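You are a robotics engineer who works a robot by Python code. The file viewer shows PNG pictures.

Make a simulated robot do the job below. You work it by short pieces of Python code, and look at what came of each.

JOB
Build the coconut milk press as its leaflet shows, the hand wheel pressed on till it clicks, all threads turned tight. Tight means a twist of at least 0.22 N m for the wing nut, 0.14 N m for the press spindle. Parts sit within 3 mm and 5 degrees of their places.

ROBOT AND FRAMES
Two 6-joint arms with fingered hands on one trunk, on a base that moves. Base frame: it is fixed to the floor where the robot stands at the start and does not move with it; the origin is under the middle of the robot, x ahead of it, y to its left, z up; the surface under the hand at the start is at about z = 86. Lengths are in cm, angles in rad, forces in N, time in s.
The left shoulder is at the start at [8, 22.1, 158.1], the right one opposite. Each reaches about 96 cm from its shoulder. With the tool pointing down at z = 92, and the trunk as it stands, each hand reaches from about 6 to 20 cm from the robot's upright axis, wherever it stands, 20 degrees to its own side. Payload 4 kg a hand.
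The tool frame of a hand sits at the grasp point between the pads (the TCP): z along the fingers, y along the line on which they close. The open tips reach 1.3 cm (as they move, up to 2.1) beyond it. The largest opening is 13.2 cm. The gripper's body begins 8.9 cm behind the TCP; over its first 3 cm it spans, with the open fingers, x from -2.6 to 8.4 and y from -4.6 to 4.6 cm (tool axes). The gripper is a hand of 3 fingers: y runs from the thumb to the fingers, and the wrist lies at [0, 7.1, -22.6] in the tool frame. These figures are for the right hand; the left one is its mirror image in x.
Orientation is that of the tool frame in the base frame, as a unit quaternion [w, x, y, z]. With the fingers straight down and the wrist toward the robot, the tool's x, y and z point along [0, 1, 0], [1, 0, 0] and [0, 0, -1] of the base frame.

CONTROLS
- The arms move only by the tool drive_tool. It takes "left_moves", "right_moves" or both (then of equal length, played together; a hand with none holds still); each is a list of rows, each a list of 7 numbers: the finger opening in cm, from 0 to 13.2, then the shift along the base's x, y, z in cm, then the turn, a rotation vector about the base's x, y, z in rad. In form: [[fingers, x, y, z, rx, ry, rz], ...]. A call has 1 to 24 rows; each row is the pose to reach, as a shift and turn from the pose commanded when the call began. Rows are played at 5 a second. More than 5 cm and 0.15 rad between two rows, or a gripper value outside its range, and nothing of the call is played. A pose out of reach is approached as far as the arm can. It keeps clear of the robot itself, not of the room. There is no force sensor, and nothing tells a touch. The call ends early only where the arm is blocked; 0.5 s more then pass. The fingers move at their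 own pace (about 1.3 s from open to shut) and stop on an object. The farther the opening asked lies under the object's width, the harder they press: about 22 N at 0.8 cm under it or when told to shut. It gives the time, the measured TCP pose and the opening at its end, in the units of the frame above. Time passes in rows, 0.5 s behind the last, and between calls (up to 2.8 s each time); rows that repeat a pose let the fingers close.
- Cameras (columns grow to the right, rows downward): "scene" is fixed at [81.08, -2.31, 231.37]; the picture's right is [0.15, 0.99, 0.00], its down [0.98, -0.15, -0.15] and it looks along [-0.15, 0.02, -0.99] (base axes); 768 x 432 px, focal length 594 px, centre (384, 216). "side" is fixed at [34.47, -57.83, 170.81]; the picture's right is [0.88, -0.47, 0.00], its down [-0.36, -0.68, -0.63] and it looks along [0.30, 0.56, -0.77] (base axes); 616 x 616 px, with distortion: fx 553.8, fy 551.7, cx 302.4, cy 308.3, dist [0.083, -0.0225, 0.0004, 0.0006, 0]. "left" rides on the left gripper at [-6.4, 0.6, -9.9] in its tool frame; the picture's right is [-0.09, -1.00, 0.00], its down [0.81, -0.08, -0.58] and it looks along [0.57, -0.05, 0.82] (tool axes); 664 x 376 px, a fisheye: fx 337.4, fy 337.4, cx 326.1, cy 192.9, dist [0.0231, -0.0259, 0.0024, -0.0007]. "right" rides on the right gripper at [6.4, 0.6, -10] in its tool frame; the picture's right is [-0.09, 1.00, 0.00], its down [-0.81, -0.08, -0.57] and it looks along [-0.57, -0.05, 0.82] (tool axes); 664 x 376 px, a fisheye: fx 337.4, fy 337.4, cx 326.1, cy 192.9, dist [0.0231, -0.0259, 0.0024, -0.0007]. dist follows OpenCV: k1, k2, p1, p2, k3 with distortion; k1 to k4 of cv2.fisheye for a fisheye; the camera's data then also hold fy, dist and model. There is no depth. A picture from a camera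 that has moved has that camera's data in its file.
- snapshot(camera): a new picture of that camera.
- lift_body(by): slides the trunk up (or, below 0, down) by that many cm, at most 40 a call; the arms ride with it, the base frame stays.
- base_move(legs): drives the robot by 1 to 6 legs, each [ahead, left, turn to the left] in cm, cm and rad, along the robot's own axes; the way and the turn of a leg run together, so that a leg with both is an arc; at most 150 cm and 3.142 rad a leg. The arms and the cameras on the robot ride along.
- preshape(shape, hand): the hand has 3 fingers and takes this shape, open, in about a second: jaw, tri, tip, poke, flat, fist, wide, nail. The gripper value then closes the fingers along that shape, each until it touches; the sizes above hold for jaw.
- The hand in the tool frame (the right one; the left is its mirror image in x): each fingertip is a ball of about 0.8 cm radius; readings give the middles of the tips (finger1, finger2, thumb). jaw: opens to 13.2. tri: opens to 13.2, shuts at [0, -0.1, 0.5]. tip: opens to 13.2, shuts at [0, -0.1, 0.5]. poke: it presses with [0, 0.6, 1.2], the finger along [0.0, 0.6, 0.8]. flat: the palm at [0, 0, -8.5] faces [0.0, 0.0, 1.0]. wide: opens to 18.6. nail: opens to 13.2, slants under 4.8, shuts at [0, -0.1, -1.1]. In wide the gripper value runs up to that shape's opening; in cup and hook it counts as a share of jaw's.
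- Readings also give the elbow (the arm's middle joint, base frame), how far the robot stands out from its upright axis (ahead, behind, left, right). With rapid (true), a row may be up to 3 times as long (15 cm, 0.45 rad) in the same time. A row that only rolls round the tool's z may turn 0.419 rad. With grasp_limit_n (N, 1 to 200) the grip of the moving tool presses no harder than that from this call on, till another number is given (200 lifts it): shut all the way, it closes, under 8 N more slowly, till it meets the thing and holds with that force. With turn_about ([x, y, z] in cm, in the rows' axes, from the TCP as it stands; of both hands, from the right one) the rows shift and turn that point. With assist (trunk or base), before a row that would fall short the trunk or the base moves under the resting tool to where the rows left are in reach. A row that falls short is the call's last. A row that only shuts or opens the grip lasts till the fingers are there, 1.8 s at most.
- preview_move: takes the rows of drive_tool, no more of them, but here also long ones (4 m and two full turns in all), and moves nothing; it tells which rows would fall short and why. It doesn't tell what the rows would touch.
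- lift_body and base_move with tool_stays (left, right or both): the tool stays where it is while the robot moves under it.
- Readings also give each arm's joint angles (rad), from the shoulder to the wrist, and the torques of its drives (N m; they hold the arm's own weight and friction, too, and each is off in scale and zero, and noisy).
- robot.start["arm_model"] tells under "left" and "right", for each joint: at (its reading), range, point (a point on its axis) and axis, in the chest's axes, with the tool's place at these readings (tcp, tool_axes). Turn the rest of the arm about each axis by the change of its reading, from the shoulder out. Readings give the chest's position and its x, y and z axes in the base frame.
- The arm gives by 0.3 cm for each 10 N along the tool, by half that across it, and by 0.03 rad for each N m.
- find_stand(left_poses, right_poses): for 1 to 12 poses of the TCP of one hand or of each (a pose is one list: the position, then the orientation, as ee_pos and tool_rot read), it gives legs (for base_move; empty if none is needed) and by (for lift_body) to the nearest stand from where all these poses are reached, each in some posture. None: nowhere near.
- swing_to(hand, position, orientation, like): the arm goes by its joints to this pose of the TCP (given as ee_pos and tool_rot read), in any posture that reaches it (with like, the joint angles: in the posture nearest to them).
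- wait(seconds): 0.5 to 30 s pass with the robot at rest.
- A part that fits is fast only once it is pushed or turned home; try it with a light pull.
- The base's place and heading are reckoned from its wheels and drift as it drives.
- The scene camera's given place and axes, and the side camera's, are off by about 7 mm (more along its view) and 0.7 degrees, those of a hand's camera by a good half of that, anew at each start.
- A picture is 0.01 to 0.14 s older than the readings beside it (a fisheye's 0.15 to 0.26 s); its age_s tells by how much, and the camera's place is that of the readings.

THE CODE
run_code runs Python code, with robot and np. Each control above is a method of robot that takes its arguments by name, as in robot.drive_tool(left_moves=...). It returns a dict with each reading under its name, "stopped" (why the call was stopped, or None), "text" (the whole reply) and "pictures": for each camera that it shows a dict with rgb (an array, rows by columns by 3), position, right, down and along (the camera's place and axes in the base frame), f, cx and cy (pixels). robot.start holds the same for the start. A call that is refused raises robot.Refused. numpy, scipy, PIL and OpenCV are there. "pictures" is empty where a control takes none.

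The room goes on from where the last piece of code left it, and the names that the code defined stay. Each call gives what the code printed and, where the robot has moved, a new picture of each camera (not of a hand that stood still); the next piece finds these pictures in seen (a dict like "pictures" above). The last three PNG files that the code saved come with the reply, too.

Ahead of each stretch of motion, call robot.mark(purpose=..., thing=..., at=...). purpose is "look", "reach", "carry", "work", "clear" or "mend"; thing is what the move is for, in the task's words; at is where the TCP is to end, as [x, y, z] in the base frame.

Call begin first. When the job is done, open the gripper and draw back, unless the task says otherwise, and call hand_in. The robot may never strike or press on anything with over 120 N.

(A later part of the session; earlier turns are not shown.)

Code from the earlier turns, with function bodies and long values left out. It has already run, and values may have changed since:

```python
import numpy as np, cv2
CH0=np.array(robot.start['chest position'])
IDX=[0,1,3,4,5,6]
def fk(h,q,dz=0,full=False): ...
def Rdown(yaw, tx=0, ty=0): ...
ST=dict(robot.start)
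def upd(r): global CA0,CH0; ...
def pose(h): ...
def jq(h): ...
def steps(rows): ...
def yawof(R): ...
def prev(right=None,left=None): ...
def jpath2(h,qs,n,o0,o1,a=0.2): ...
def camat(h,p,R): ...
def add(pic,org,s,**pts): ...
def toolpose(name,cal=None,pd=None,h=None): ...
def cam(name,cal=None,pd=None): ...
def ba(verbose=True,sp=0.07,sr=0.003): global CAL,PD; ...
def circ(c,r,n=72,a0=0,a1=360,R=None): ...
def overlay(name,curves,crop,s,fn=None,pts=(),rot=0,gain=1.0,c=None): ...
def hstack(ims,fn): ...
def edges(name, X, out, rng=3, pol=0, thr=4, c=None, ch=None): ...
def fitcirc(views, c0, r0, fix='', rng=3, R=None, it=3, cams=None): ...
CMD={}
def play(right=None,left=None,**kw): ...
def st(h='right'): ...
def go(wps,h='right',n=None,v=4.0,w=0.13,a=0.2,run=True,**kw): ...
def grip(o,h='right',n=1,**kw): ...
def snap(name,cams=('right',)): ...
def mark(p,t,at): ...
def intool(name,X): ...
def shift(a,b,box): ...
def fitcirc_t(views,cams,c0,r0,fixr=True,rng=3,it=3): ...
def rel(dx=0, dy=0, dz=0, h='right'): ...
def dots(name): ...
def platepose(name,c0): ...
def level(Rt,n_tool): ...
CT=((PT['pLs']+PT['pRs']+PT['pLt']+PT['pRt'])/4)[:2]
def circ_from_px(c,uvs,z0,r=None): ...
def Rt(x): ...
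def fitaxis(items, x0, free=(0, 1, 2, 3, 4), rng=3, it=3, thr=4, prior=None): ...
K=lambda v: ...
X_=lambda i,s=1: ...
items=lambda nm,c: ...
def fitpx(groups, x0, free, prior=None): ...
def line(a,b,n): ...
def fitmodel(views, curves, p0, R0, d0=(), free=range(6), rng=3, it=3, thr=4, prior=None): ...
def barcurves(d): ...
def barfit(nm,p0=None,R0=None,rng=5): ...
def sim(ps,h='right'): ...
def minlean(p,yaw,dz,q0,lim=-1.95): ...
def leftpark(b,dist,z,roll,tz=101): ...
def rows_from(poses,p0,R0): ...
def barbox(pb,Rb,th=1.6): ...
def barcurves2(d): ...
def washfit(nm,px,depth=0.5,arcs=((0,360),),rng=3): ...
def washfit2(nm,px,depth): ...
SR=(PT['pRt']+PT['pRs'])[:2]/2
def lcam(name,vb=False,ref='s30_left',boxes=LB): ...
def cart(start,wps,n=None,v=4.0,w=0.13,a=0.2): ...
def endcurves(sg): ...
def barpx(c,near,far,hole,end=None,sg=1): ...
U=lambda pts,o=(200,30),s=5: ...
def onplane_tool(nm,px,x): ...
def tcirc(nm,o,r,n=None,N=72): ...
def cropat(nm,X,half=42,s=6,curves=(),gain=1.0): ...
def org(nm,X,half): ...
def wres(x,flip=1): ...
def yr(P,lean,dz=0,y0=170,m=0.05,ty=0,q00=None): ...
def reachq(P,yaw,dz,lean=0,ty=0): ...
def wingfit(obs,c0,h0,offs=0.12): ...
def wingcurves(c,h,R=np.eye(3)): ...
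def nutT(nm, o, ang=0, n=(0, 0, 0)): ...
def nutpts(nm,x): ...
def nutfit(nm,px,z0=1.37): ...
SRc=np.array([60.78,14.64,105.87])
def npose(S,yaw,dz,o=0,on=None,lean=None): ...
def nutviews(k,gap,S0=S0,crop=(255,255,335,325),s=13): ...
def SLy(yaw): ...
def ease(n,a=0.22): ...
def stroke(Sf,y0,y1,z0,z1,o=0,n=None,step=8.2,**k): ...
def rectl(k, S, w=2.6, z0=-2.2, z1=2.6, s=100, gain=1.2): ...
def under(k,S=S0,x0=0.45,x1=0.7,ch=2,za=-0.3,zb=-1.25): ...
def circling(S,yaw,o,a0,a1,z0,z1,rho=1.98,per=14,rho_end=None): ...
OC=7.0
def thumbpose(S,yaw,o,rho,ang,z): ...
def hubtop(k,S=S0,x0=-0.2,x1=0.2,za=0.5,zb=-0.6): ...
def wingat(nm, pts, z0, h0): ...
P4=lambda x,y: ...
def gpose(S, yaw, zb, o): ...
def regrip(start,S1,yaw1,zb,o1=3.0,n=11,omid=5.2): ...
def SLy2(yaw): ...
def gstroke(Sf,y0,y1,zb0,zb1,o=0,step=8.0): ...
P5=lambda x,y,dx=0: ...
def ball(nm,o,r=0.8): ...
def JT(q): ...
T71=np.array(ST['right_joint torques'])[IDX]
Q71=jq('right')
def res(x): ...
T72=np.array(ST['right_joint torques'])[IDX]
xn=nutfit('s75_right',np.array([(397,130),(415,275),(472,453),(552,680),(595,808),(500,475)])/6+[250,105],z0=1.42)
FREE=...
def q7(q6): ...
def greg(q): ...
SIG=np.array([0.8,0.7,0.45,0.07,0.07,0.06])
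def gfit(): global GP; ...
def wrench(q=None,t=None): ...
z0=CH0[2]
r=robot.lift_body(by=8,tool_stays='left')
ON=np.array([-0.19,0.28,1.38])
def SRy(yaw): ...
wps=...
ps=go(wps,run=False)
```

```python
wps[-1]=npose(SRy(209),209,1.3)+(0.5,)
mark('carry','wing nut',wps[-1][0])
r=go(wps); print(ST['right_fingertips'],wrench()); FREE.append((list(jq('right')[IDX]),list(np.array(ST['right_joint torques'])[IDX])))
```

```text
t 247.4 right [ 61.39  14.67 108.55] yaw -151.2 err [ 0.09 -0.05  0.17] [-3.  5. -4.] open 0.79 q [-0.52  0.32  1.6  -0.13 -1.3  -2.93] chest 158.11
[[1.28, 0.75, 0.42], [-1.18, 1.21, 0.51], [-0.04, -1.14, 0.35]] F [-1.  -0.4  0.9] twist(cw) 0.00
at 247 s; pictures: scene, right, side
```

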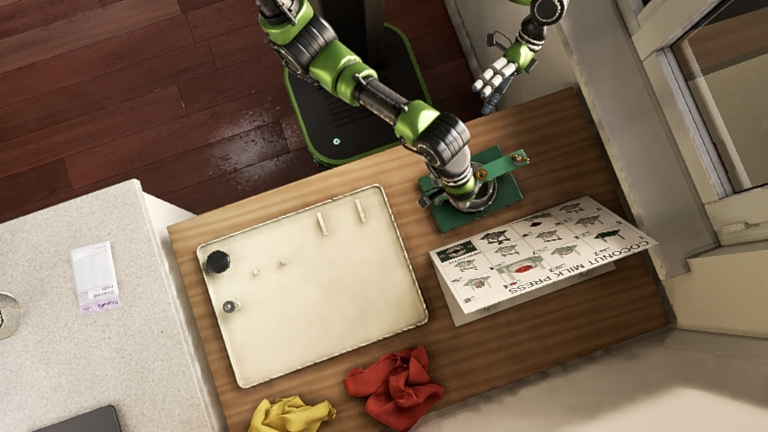

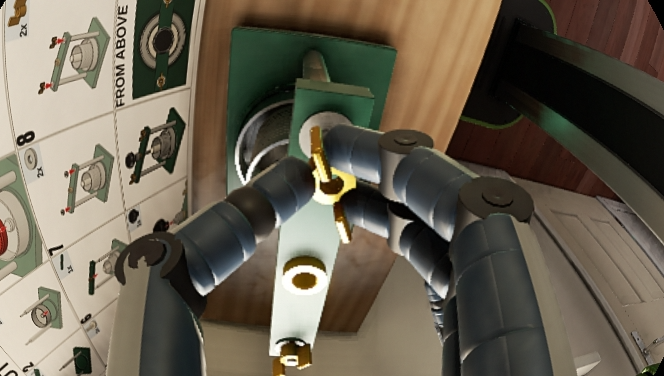

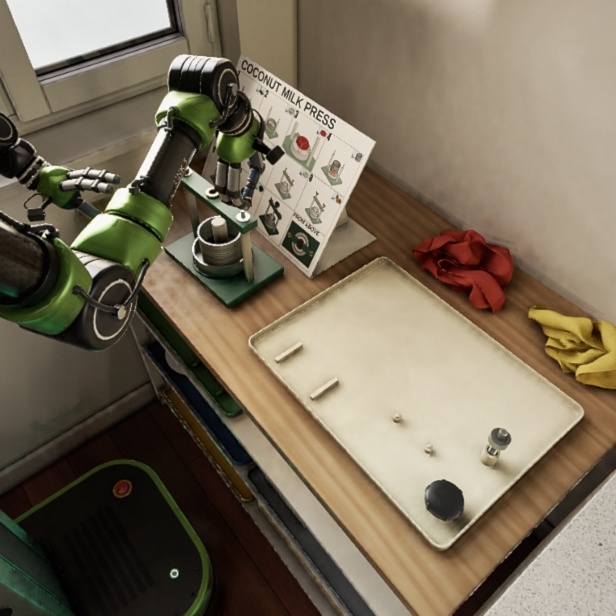

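```python
snap('s76',['right','left'])
S1=np.array([SR[0],SR[1],105.95])
nm='s76_right'; p,R=toolpose(nm); B=p+R@ON; S=B-[0,0,1.15]
overlay(nm,nutT(nm,xn[:3],np.degrees(xn[3]),(xn[4],xn[5],0))[:1]+[circ(S,0.38),circ(S-[0,0,1.33],0.45),circ(S-[0,0,1.33],1.243)],(260,85,400,250),6,'a.png',gain=1.3)
hstack([rectl(k,S1,gain=1.0,s=130,z1=3.4)[0] for k in ['s55','s76']],'b.png'); print(B)
```

```text
[ 60.973  14.657 107.192]
at 247 s; pictures: a.png, b.png
```

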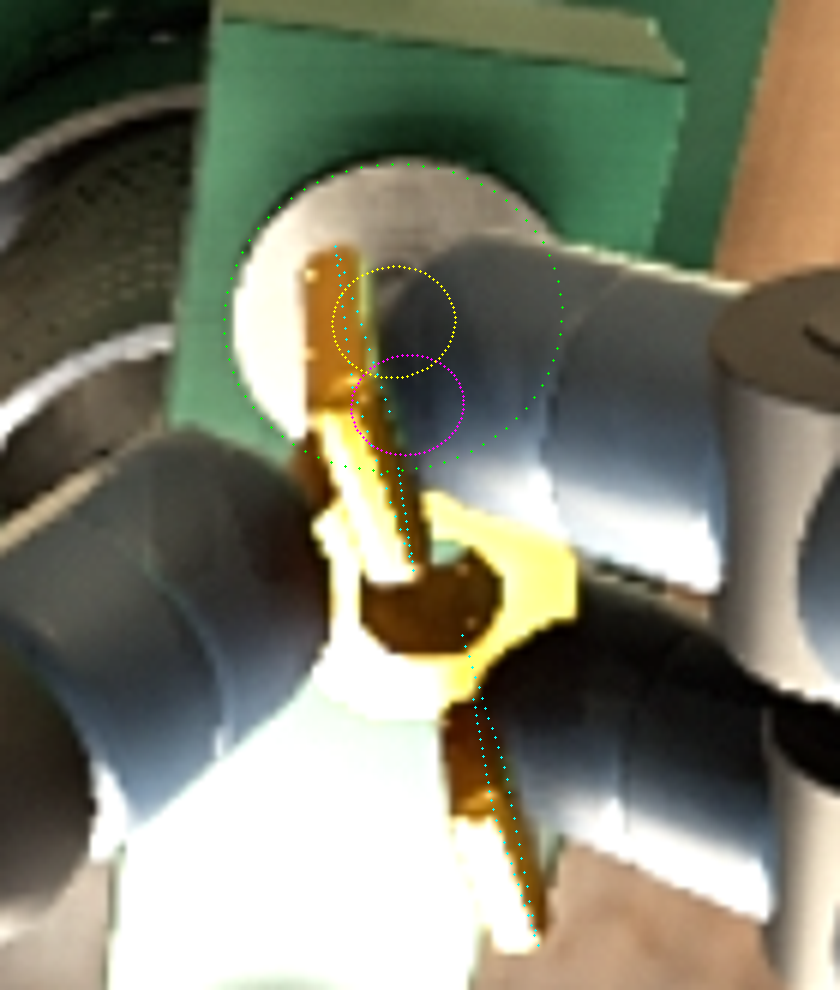

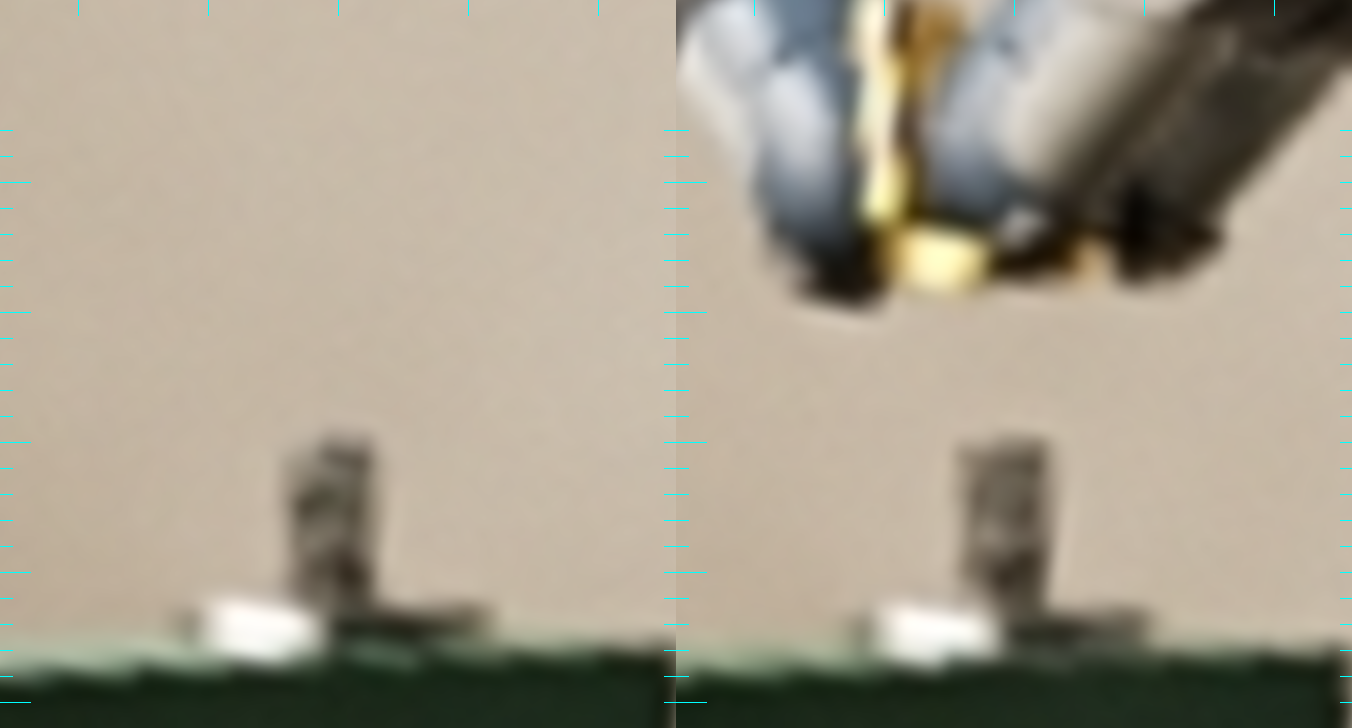

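```python
cr=Rdown(209)@np.array([0.04,0.04,0])
SRc[2]=105.82
def SRy(yaw): return SRc+(np.array([0.12,0.075,0])*44/48+cr)*np.clip((yaw-160)/49,0,1.1)
mark('carry','wing nut',npose(SRy(209),209,-0.4)[0])
r=go([npose(SRy(209),209,0.2)+(1.0,),npose(SRy(209),209,-0.4)+(0.5,)],n=7); print(ST['right_fingertips'],wrench())
```

```text
t 248.9 right [ 61.3   14.6  106.78] yaw -151.2 err [ 0.02 -0.06 -0.  ] [-3.  5. -4.] open 0.79 q [-0.52  0.3   1.57 -0.13 -1.25 -2.93] chest 158.11
[[1.28, 0.75, 0.42], [-1.18, 1.21, 0.51], [-0.04, -1.14, 0.35]] F [ 0.1  0.1 -0.7] twist(cw) 0.08
at 249 s; pictures: scene, right, side
```

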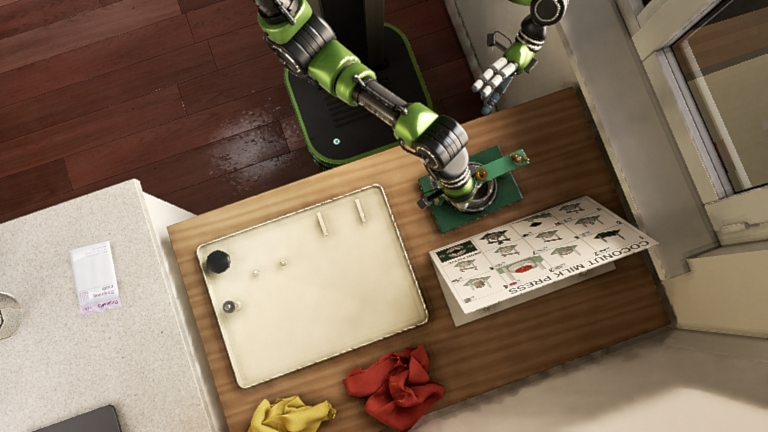

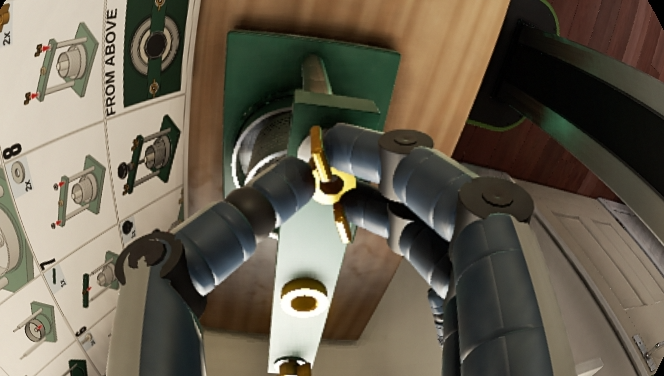

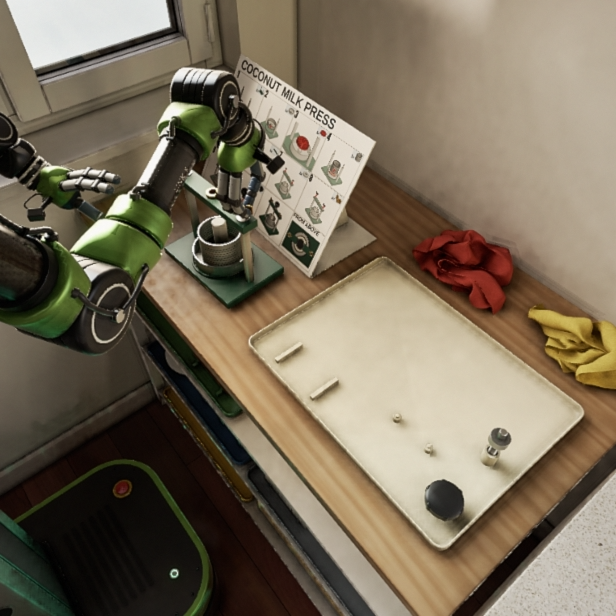

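```python
snap('s77',['right','left'])
nm='s77_right'; p,R=toolpose(nm); B=p+R@ON; S=B-[0,0,-0.4]
overlay(nm,nutT(nm,xn[:3],np.degrees(xn[3]),(xn[4],xn[5],0))[:1]+[circ(S,0.38),circ(S-[0,0,1.33],0.45),circ(S-[0,0,1.33],1.243)],(260,100,400,250),6,'a.png',gain=1.3)
hstack([rectl(k,S1,gain=1.0,s=130)[0] for k in ['s76','s77']],'b.png'); print(B)
```

```text
[ 60.883  14.587 105.422]
at 249 s; pictures: a.png, b.png
```

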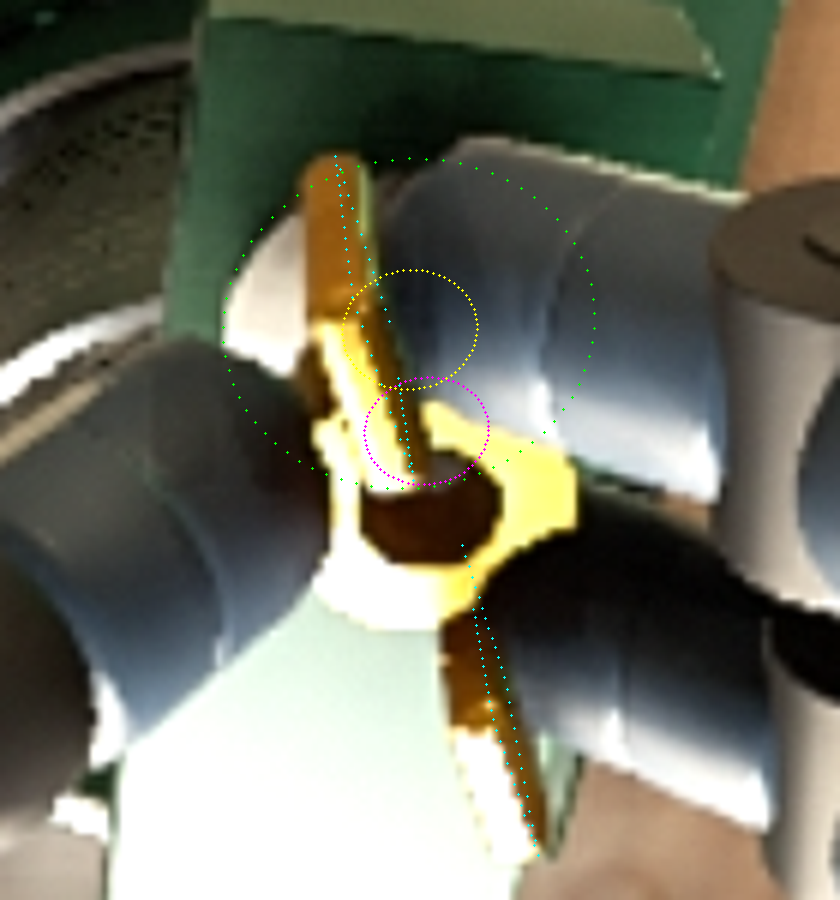

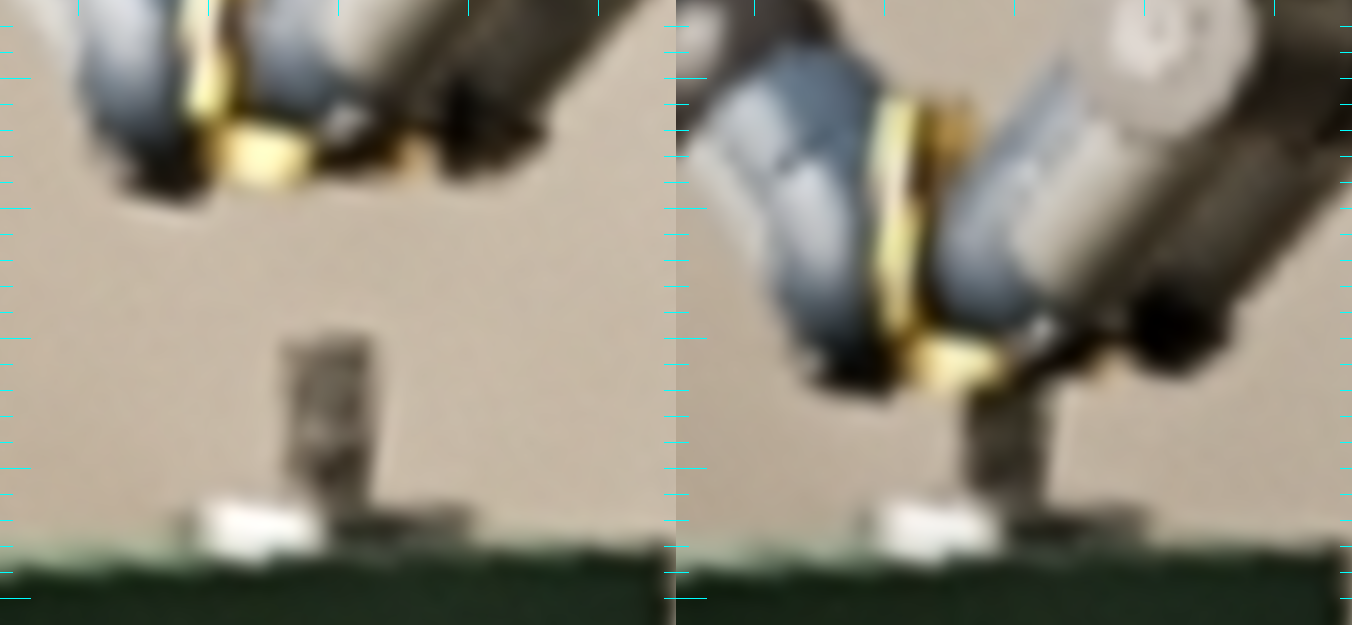

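```python
mark('work','wing nut',npose(SRy(209),209,-1.07)[0])
r=go([npose(SRy(209),209,-1.07)],n=3); print(ST['right_fingertips'],wrench())
```

```text
t 249.9 right [ 61.34  14.55 106.5 ] yaw -151.2 err [ 0.06 -0.11  0.39] [-2.  4. -4.] open 0.82 q [-0.52  0.3   1.55 -0.13 -1.24 -2.92] chest 158.26
[[1.28, 0.75, 0.42], [-1.18, 1.21, 0.51], [-0.04, -1.14, 0.35]] F [ 0.5 -1.2 -4.5] twist(cw) -0.13
at 250 s; pictures: scene, right, side
```

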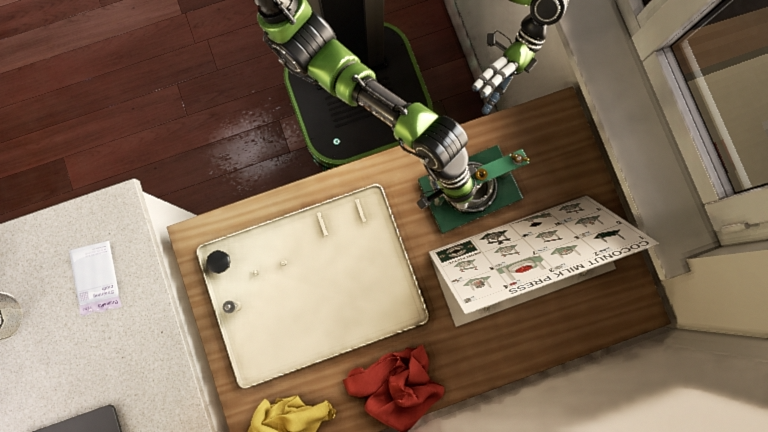

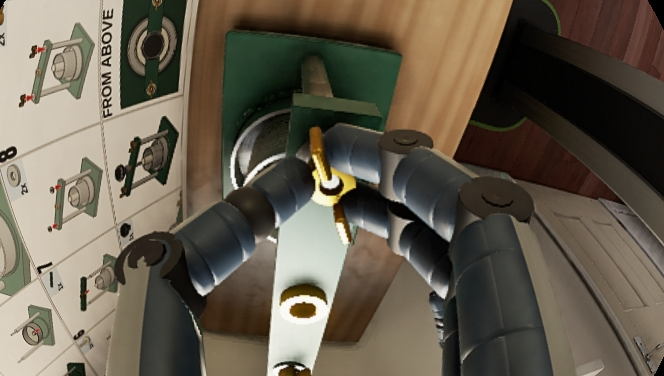

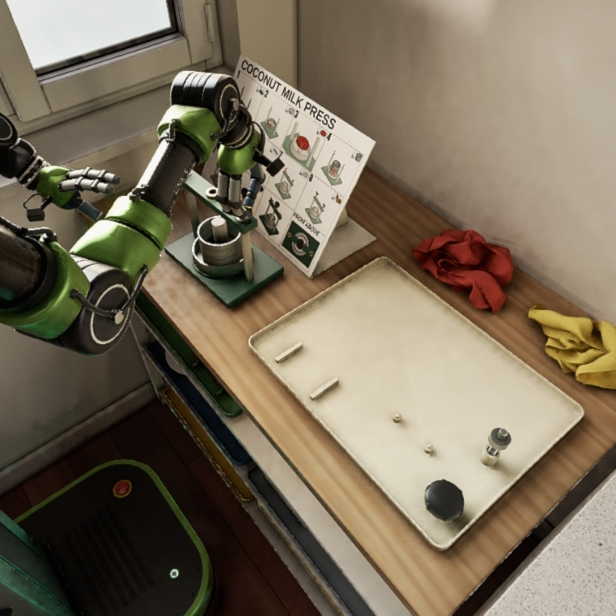

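```python
snap('s78',['right','left'])
hstack([rectl(k,S1,gain=1.0,s=130)[0] for k in ['s77','s78']],'b.png')
overlay('s78_right',nutT('s78_right',xn[:3],np.degrees(xn[3]),(xn[4],xn[5],0))[:1],(260,100,400,250),6,'a.png',gain=1.0)
ps=stroke(SRy,209,116,-1.07,-1.10); print(len(ps),sim(ps)[-1].round(2))
```

```text
14 [-0.6   0.49  1.26 -0.64 -1.92 -1.4   0.  ]
at 250 s; pictures: b.png, a.png
```

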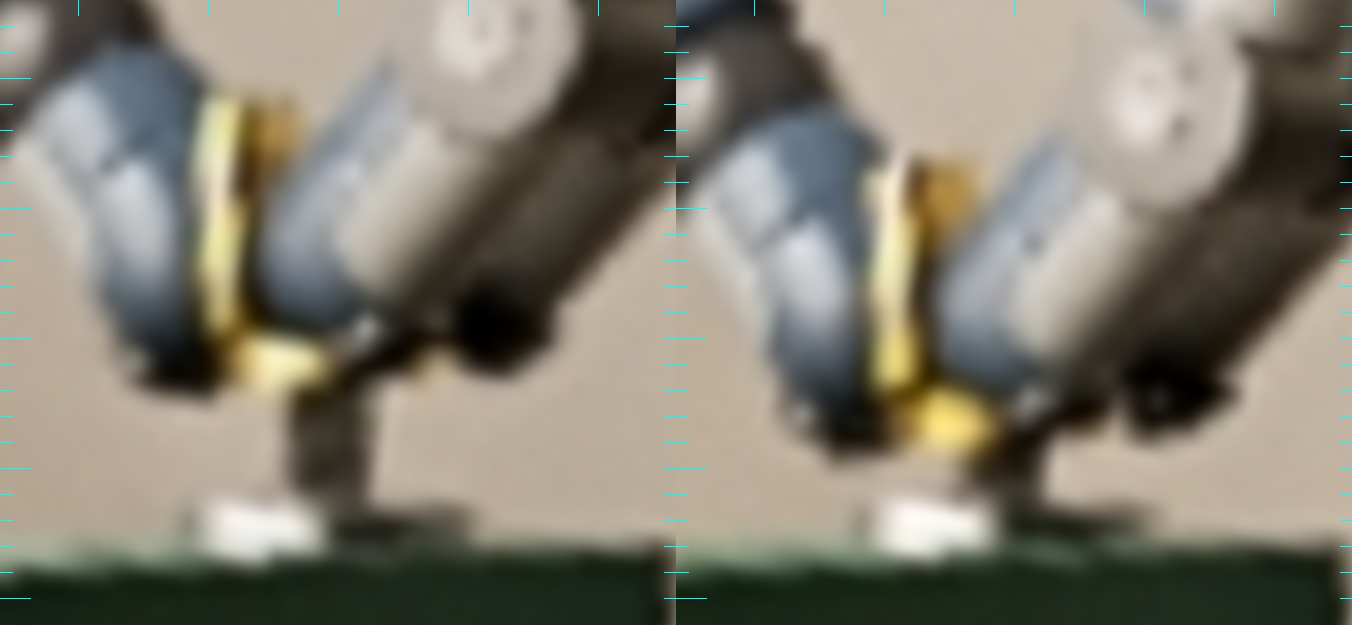

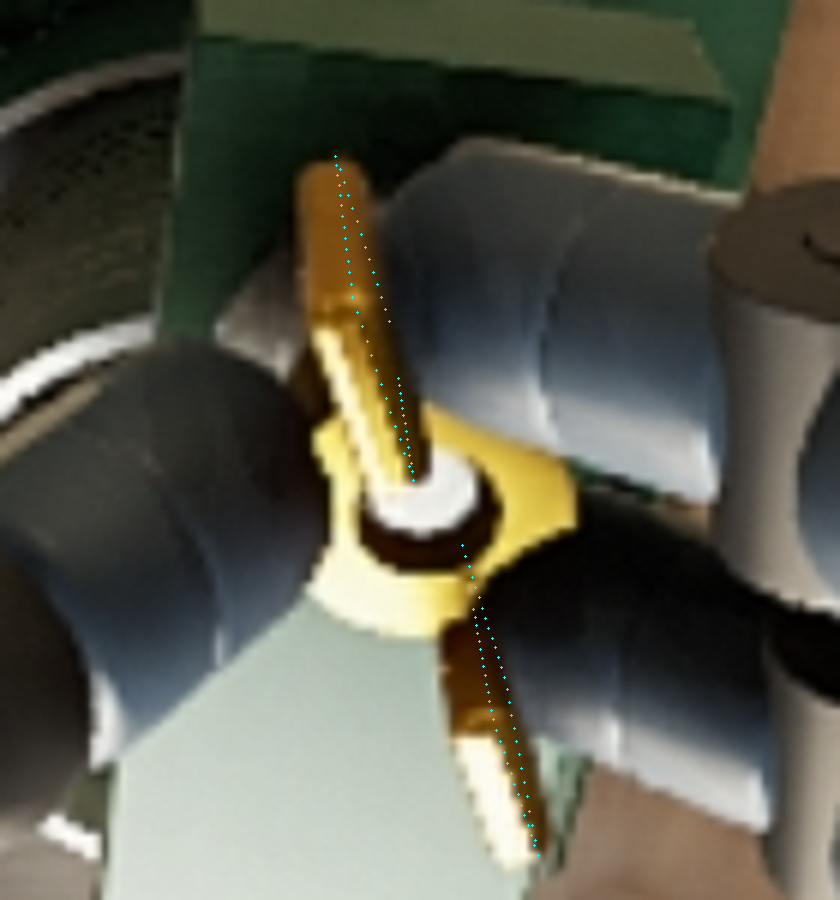

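```python
mark('work','wing nut',ps[-1][0])
r=play(right=ps+[npose(SRy(116),116,-0.8),npose(SRy(116),116,-0.52)]); st(); print(r['stopped'],ST['right_fingertips'],wrench())
```

```text
t 253.4 right [ 60.84  14.23 106.55] yaw 115.9 err [ 0.07  0.   -0.11] [ 7.  6. -2.] open 0.88 q [-0.6   0.48  1.28 -0.63 -1.93 -1.41] chest 158.16
None [[1.28, 0.75, 0.42], [-1.18, 1.21, 0.51], [-0.04, -1.14, 0.35]] F [-1.8 -1.8  3.8] twist(cw) 0.03
at 253 s; pictures: scene, right, side
```

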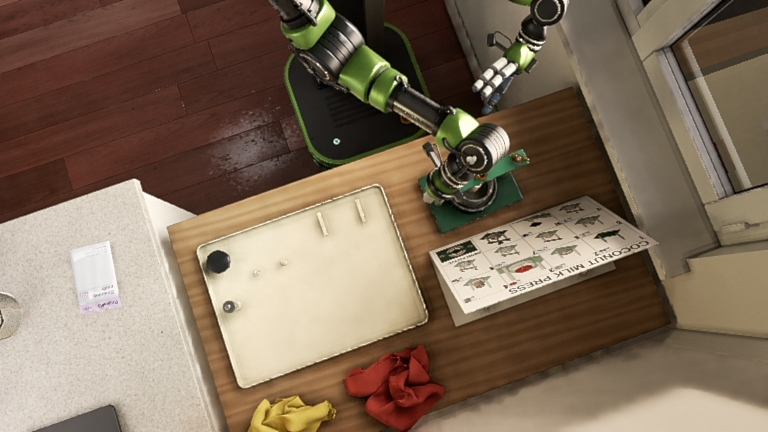

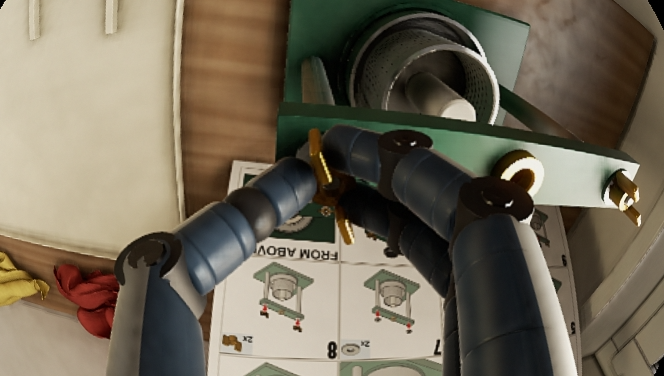

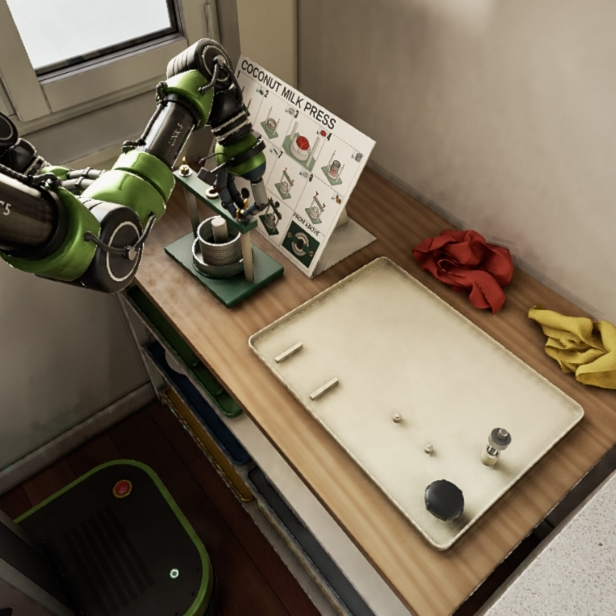

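```python
snap('s79',['right','left'])
hstack([rectl(k,S1,gain=1.0,s=130)[0] for k in ['s78','s79']],'b.png')
overlay('s79_right',nutT('s79_right',xn[:3],np.degrees(xn[3]),(xn[4],xn[5],0))[:1],(260,100,400,250),6,'a.png',gain=1.4)
```

```text
at 253 s; pictures: b.png, a.png
```

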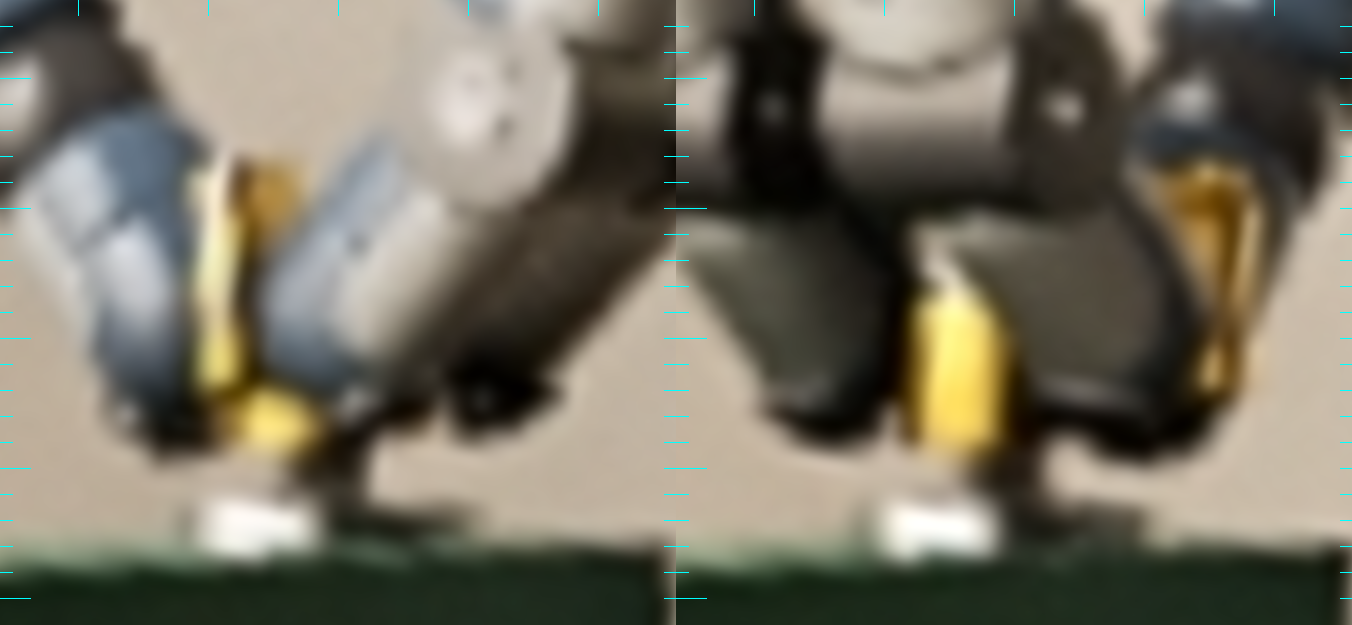

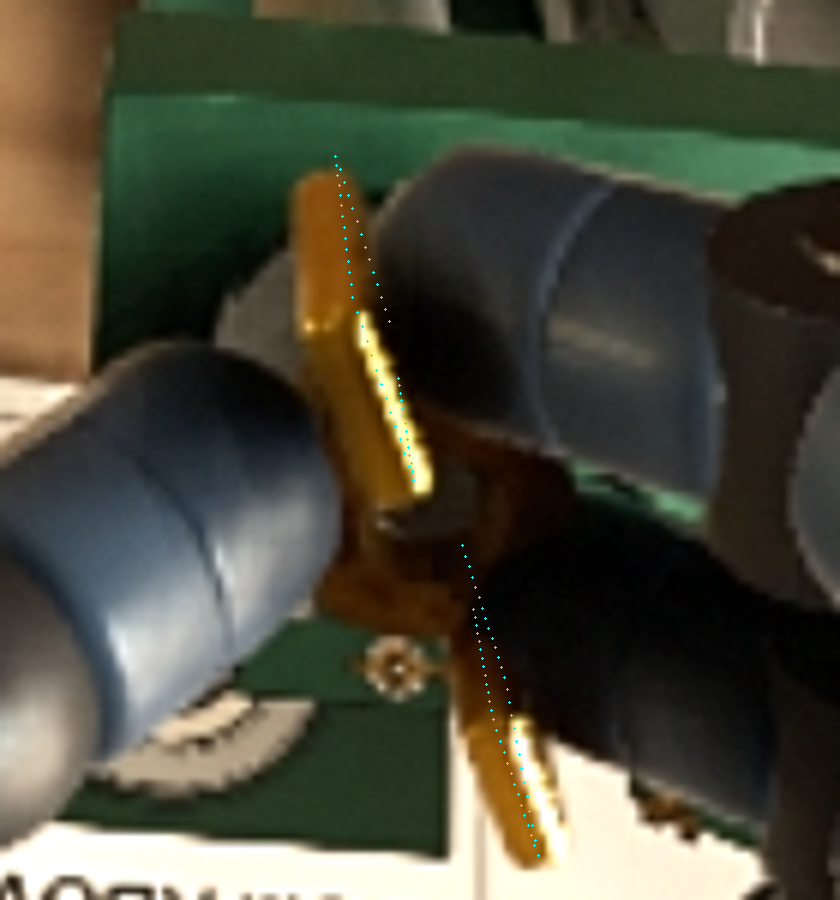

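```python
YC=160; ZB=106.5; SRk=SRc+[0.02,-0.03,0]
p0,R0=CMD['right'][0].copy(),CMD['right'][1].copy()
entry=[(p0+[0,0,-0.05],R0,4.5),thumbpose(SRk,122,OC,4.7,-58,ZB-0.1),thumbpose(SRk,130,OC,4.2,-52,ZB),thumbpose(SRk,138,OC,3.6,-50,ZB),thumbpose(SRk,146,OC,2.9,-54,ZB),thumbpose(SRk,154,OC,2.3,-66,ZB),thumbpose(SRk,YC,OC,2.0,-88,ZB)]
ps=entry+circling(SRk,YC,OC,-88,-88-510,ZB,ZB-0.17,rho=1.92,per=12,rho_end=1.85)
q=sim(ps); print(len(ps),q.min(0).round(2),q.max(0).round(2)); print(steps(rows_from(ps,p0,R0)))
print('finger to flange',min(np.linalg.norm((p+R@[x,o/2+0.9,0])[:2]-np.array(CT[:2])) for p,R,o in ps for x in (1.2,-1.2)))
mark('work','wing nut',ps[-1][0])
r=play(right=ps); st(); print(r['stopped'],wrench(),ST['right_fingertips'])
```

```text
24 [-0.75  0.26  1.28 -0.72 -1.93 -2.02  0.  ] [-0.6   0.48  1.62 -0.64 -1.56 -1.41  0.01]
(np.float64(1.12), np.float64(0.14))
finger to flange 4.322156376760604
t 259.8 right [ 55.56  17.68 106.8 ] yaw 159.6 err [-0.06 -0.03  0.11] [ 2.  4. -6.] open 6.62 q [-0.75  0.33  1.51 -0.66 -1.61 -1.95] chest 157.99
None F [ 1.9  1.9 -0.2] twist(cw) -0.16 [[1.2, 4.28, 0.45], [-1.2, 4.15, 0.53], [0.01, -4.1, 0.51]]
at 260 s; pictures: scene, right, side
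```

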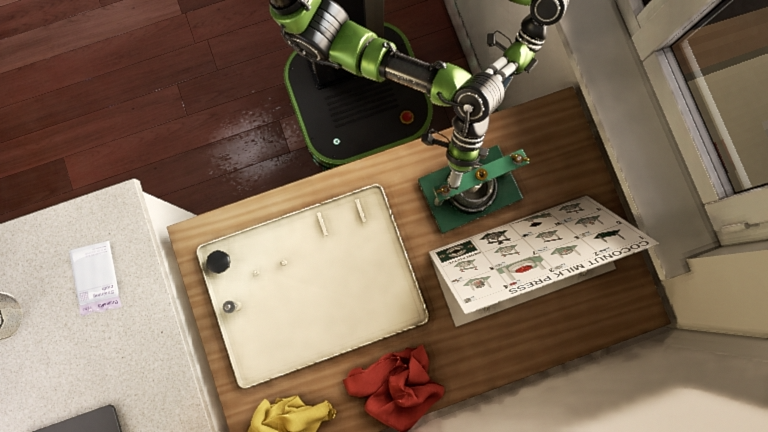

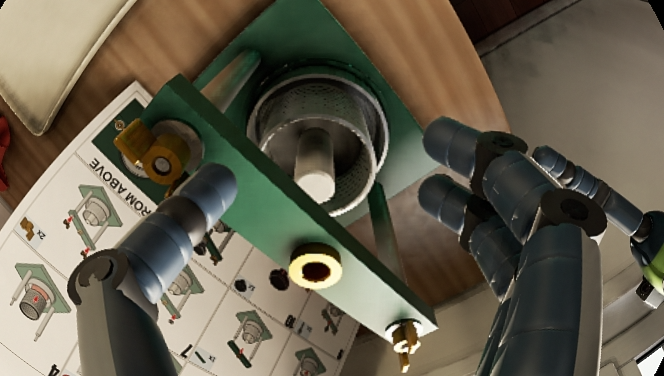

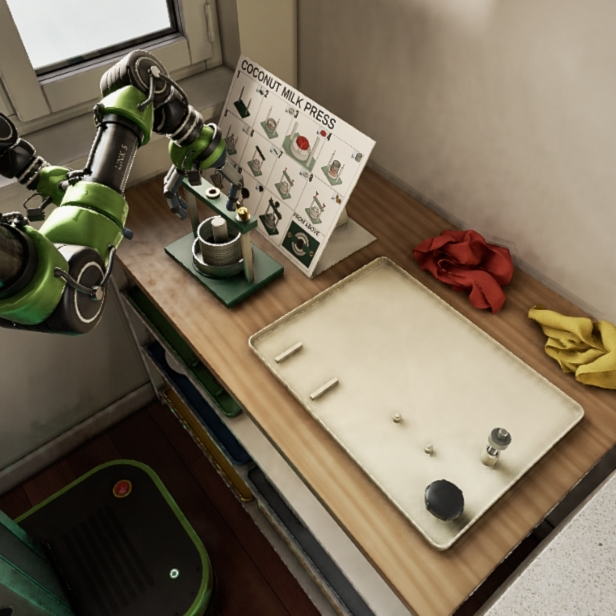

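```python
snap('s80',['right','left'])
hstack([rectl(k,S1,gain=1.0,s=130)[0] for k in ['s79','s80']],'b.png')
overlay('s80_right',wingcurves(intool and (CMD['right'][0]*0+toolpose('s80_right')[0]-CMD['right'][0]+np.array([SRk[0],SRk[1],104.9])),-598-30)[:2],(100,80,360,300),4,'a.png',gain=1.3)
```

```text
at 261 s; pictures: b.png, a.png
```

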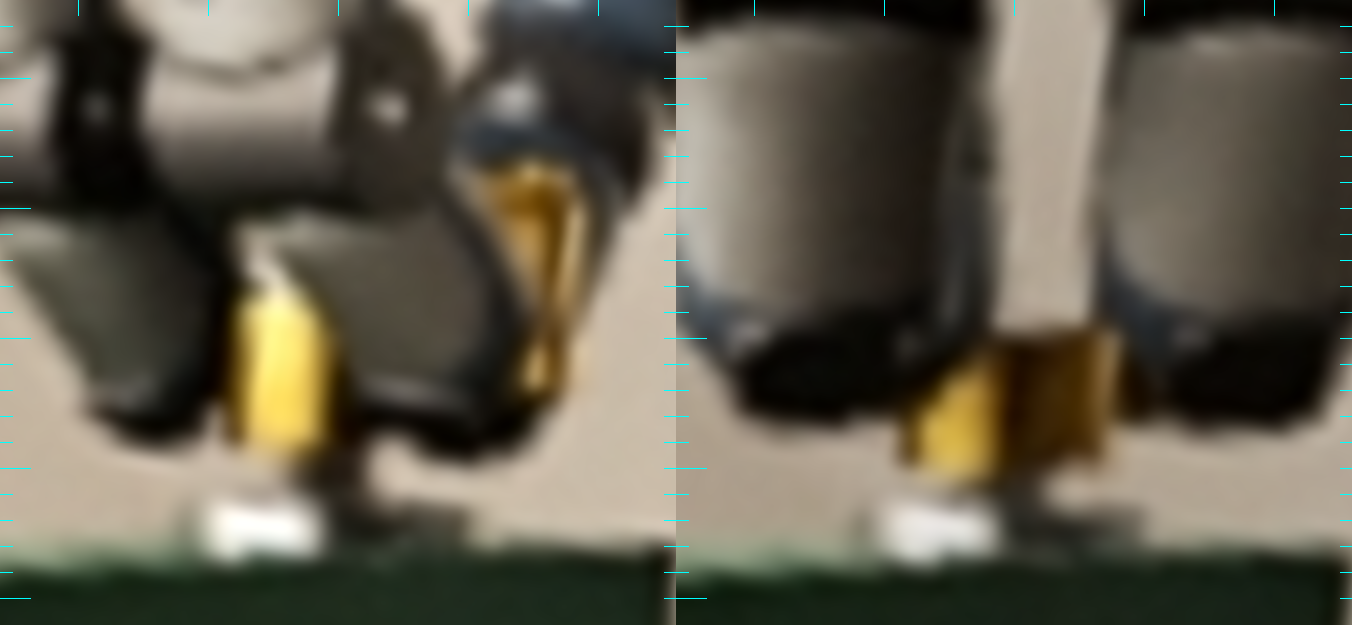

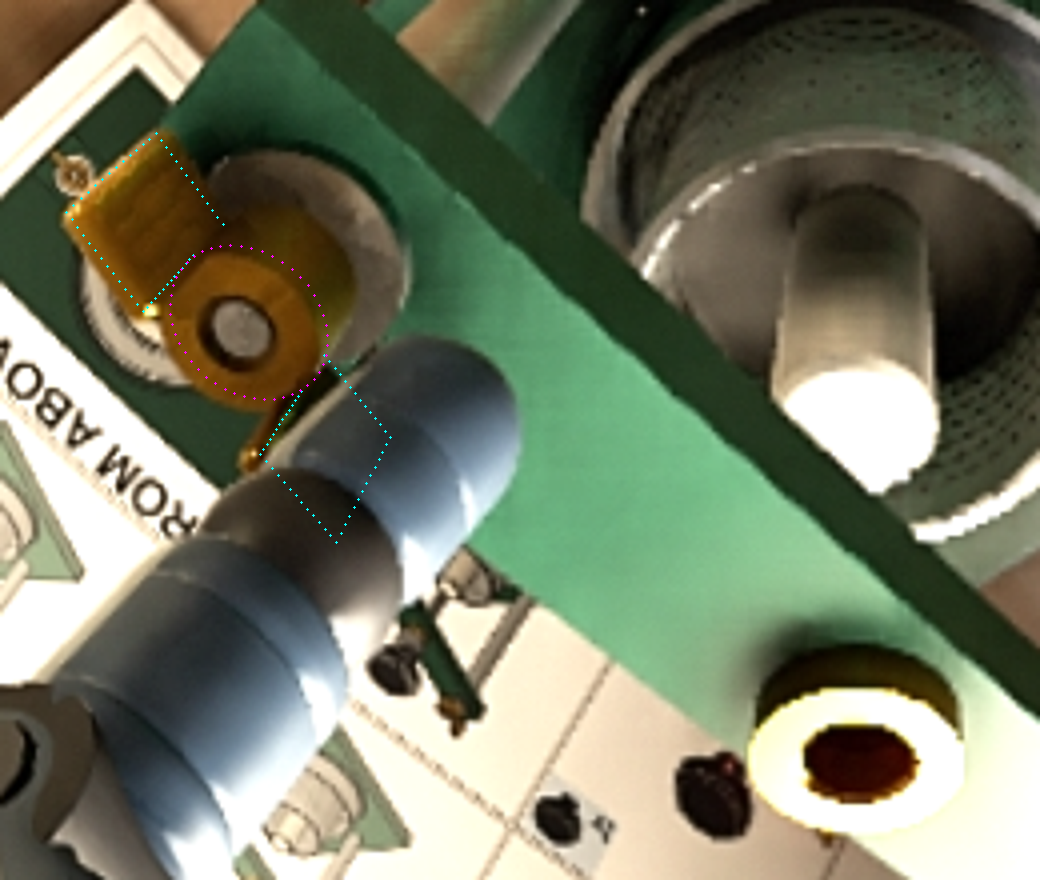

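```python
ONg=np.array([-0.15,0.29,1.42]); ZN=104.62
ps=circling(SRk,YC,OC,-598,-1466,ZB-0.17,ZB-0.47,rho=1.92,per=12,rho_end=1.8)
ps2=regrip(ps[-1],SRy(207),207,ZN,n=8)
for p,R,o in ps2:
    print([round(float(np.linalg.norm((p+R@[x,y,0]-SRk)[:2])),1) for x,y in ((0,-o/2-0.9),(1.2,o/2+0.8),(-1.2,o/2+0.8))],end=' | ')
print(len(ps),steps(rows_from(ps+ps2,CMD['right'][0],CMD['right'][1])),sim(ps+ps2)[-1].round(2))
mark('work','wing nut',ps2[-1][0])
r=play(right=ps+ps2); st(); print(r['stopped'],wrench(),ST['right_fingertips'])
```

```text
[2.2, 6.5, 6.5] | [3.1, 5.2, 5.2] | [3.8, 4.1, 4.1] | [4.1, 3.6, 3.5] | [4.0, 3.4, 3.3] | [3.5, 3.0, 2.9] | [3.0, 2.5, 2.4] | [2.8, 2.3, 2.2] | 29 (np.float64(1.11), np.float64(0.124)) [-0.54  0.26  1.58 -0.18 -1.17 -2.87  0.  ]
t 269.4 right [ 61.23  14.65 106.17] yaw -153.1 err [ 0.03 -0.    0.13] [-0.  7. -2.] open 3.29 q [-0.53  0.26  1.59 -0.17 -1.18 -2.88] chest 158.16
None F [-0.4 -0.3  1.2] twist(cw) 0.15 [[1.07, 2.51, 0.56], [-1.25, 2.55, 0.44], [-0.04, -2.51, 0.33]]
at 269 s; pictures: scene, right, side
```

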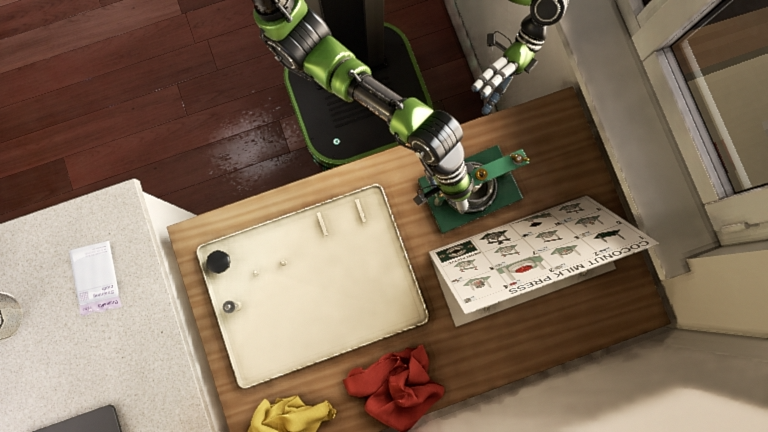

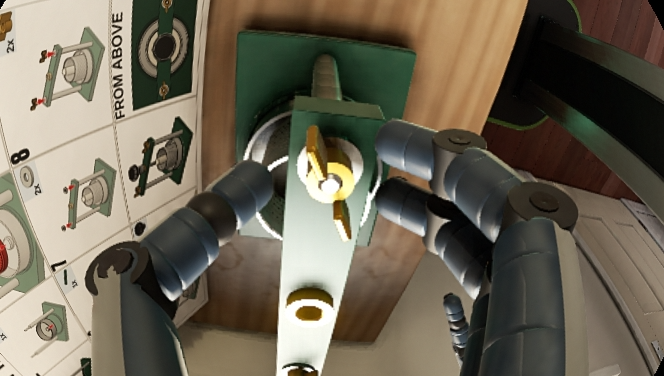

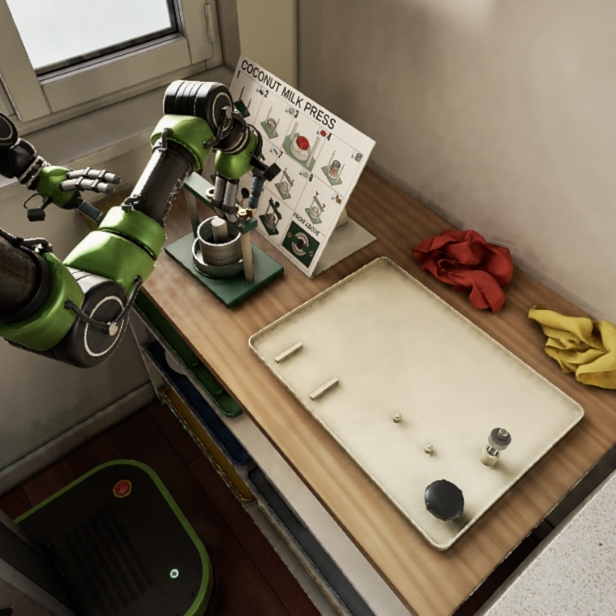

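```python
snap('s81',['right','left']); FREE.append((list(jq('right')[IDX]),list(np.array(ST['right_joint torques'])[IDX])))
hstack([rectl(k,S1,gain=1.0,s=130)[0] for k in ['s80','s81']],'a.png')
overlay('s81_right',nutT('s81_right',ONg,7),(250,105,410,265),6,'b.png',gain=1.1)
```

```text
at 269 s; pictures: a.png, b.png
```

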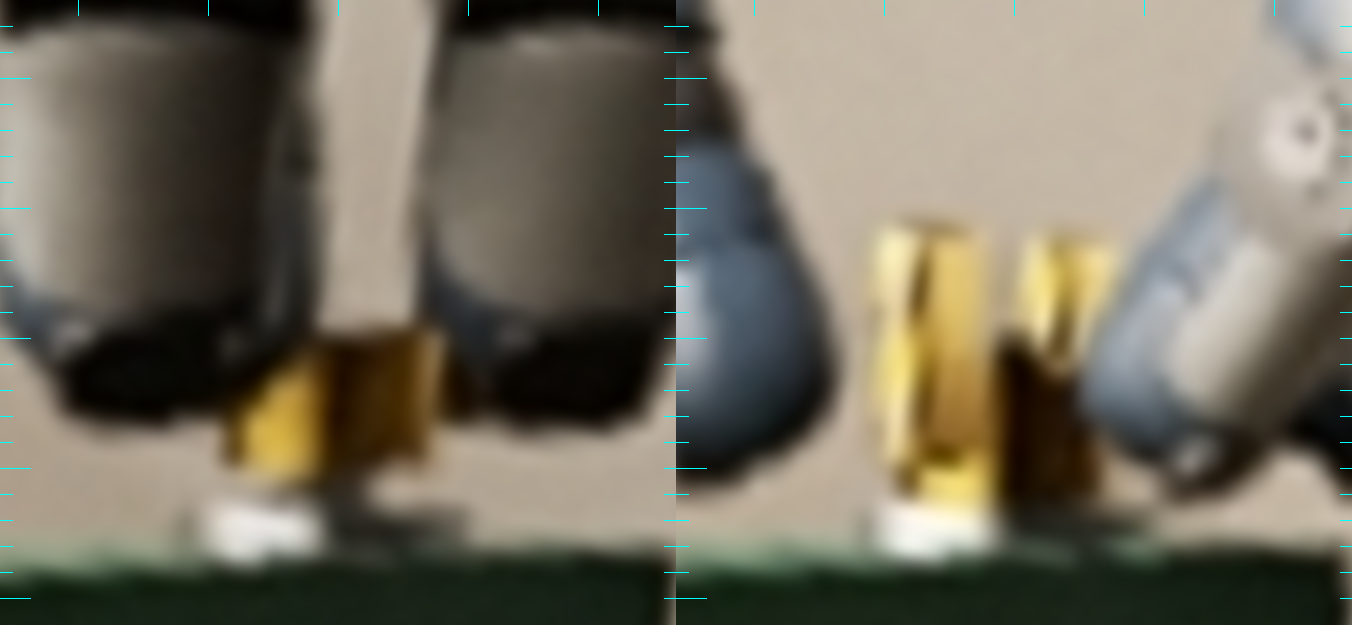

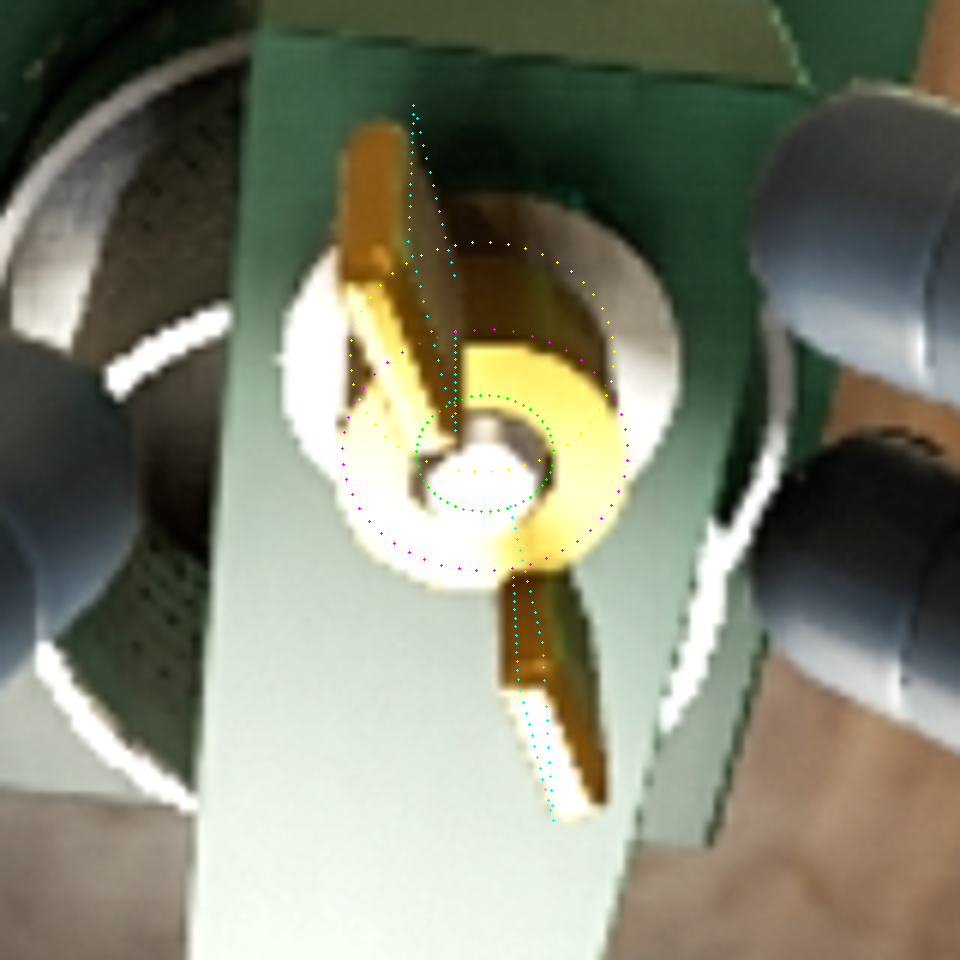

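```python
c3=Rdown(207)@np.array([-0.05,0,0])
def SRy2(yaw): return SRy(yaw)+c3*np.clip((yaw-150)/57,0,1)
ps=gstroke(SRy2,207,140,ZN+0.02,ZN)
mark('work','wing nut',ps[-1][0])
r=play(right=[gpose(SRy2(207),207,ZN+0.02,0)]*3+ps,grasp_limit_n=200); st(); print(r['stopped'],wrench(),ST['right_joint torques'],ST['right_fingertips'])
```

```text
t 273.3 right [ 61.04  14.42 106.08] yaw 140.2 err [0.13 0.08 0.04] [9. 4. 3.] open 0.65 q [-0.63  0.41  1.37 -0.7  -1.7  -1.74] chest 158.16
None F [-1.1  0.6  0.9] twist(cw) 0.23 [-0.82, 18.31, 0.36, 8.04, -0.4, -0.32, 0.13] [[1.24, 0.51, 0.37], [-1.21, 1.23, 0.54], [-0.02, -1.14, 0.33]]
at 273 s; pictures: scene, right, side
```

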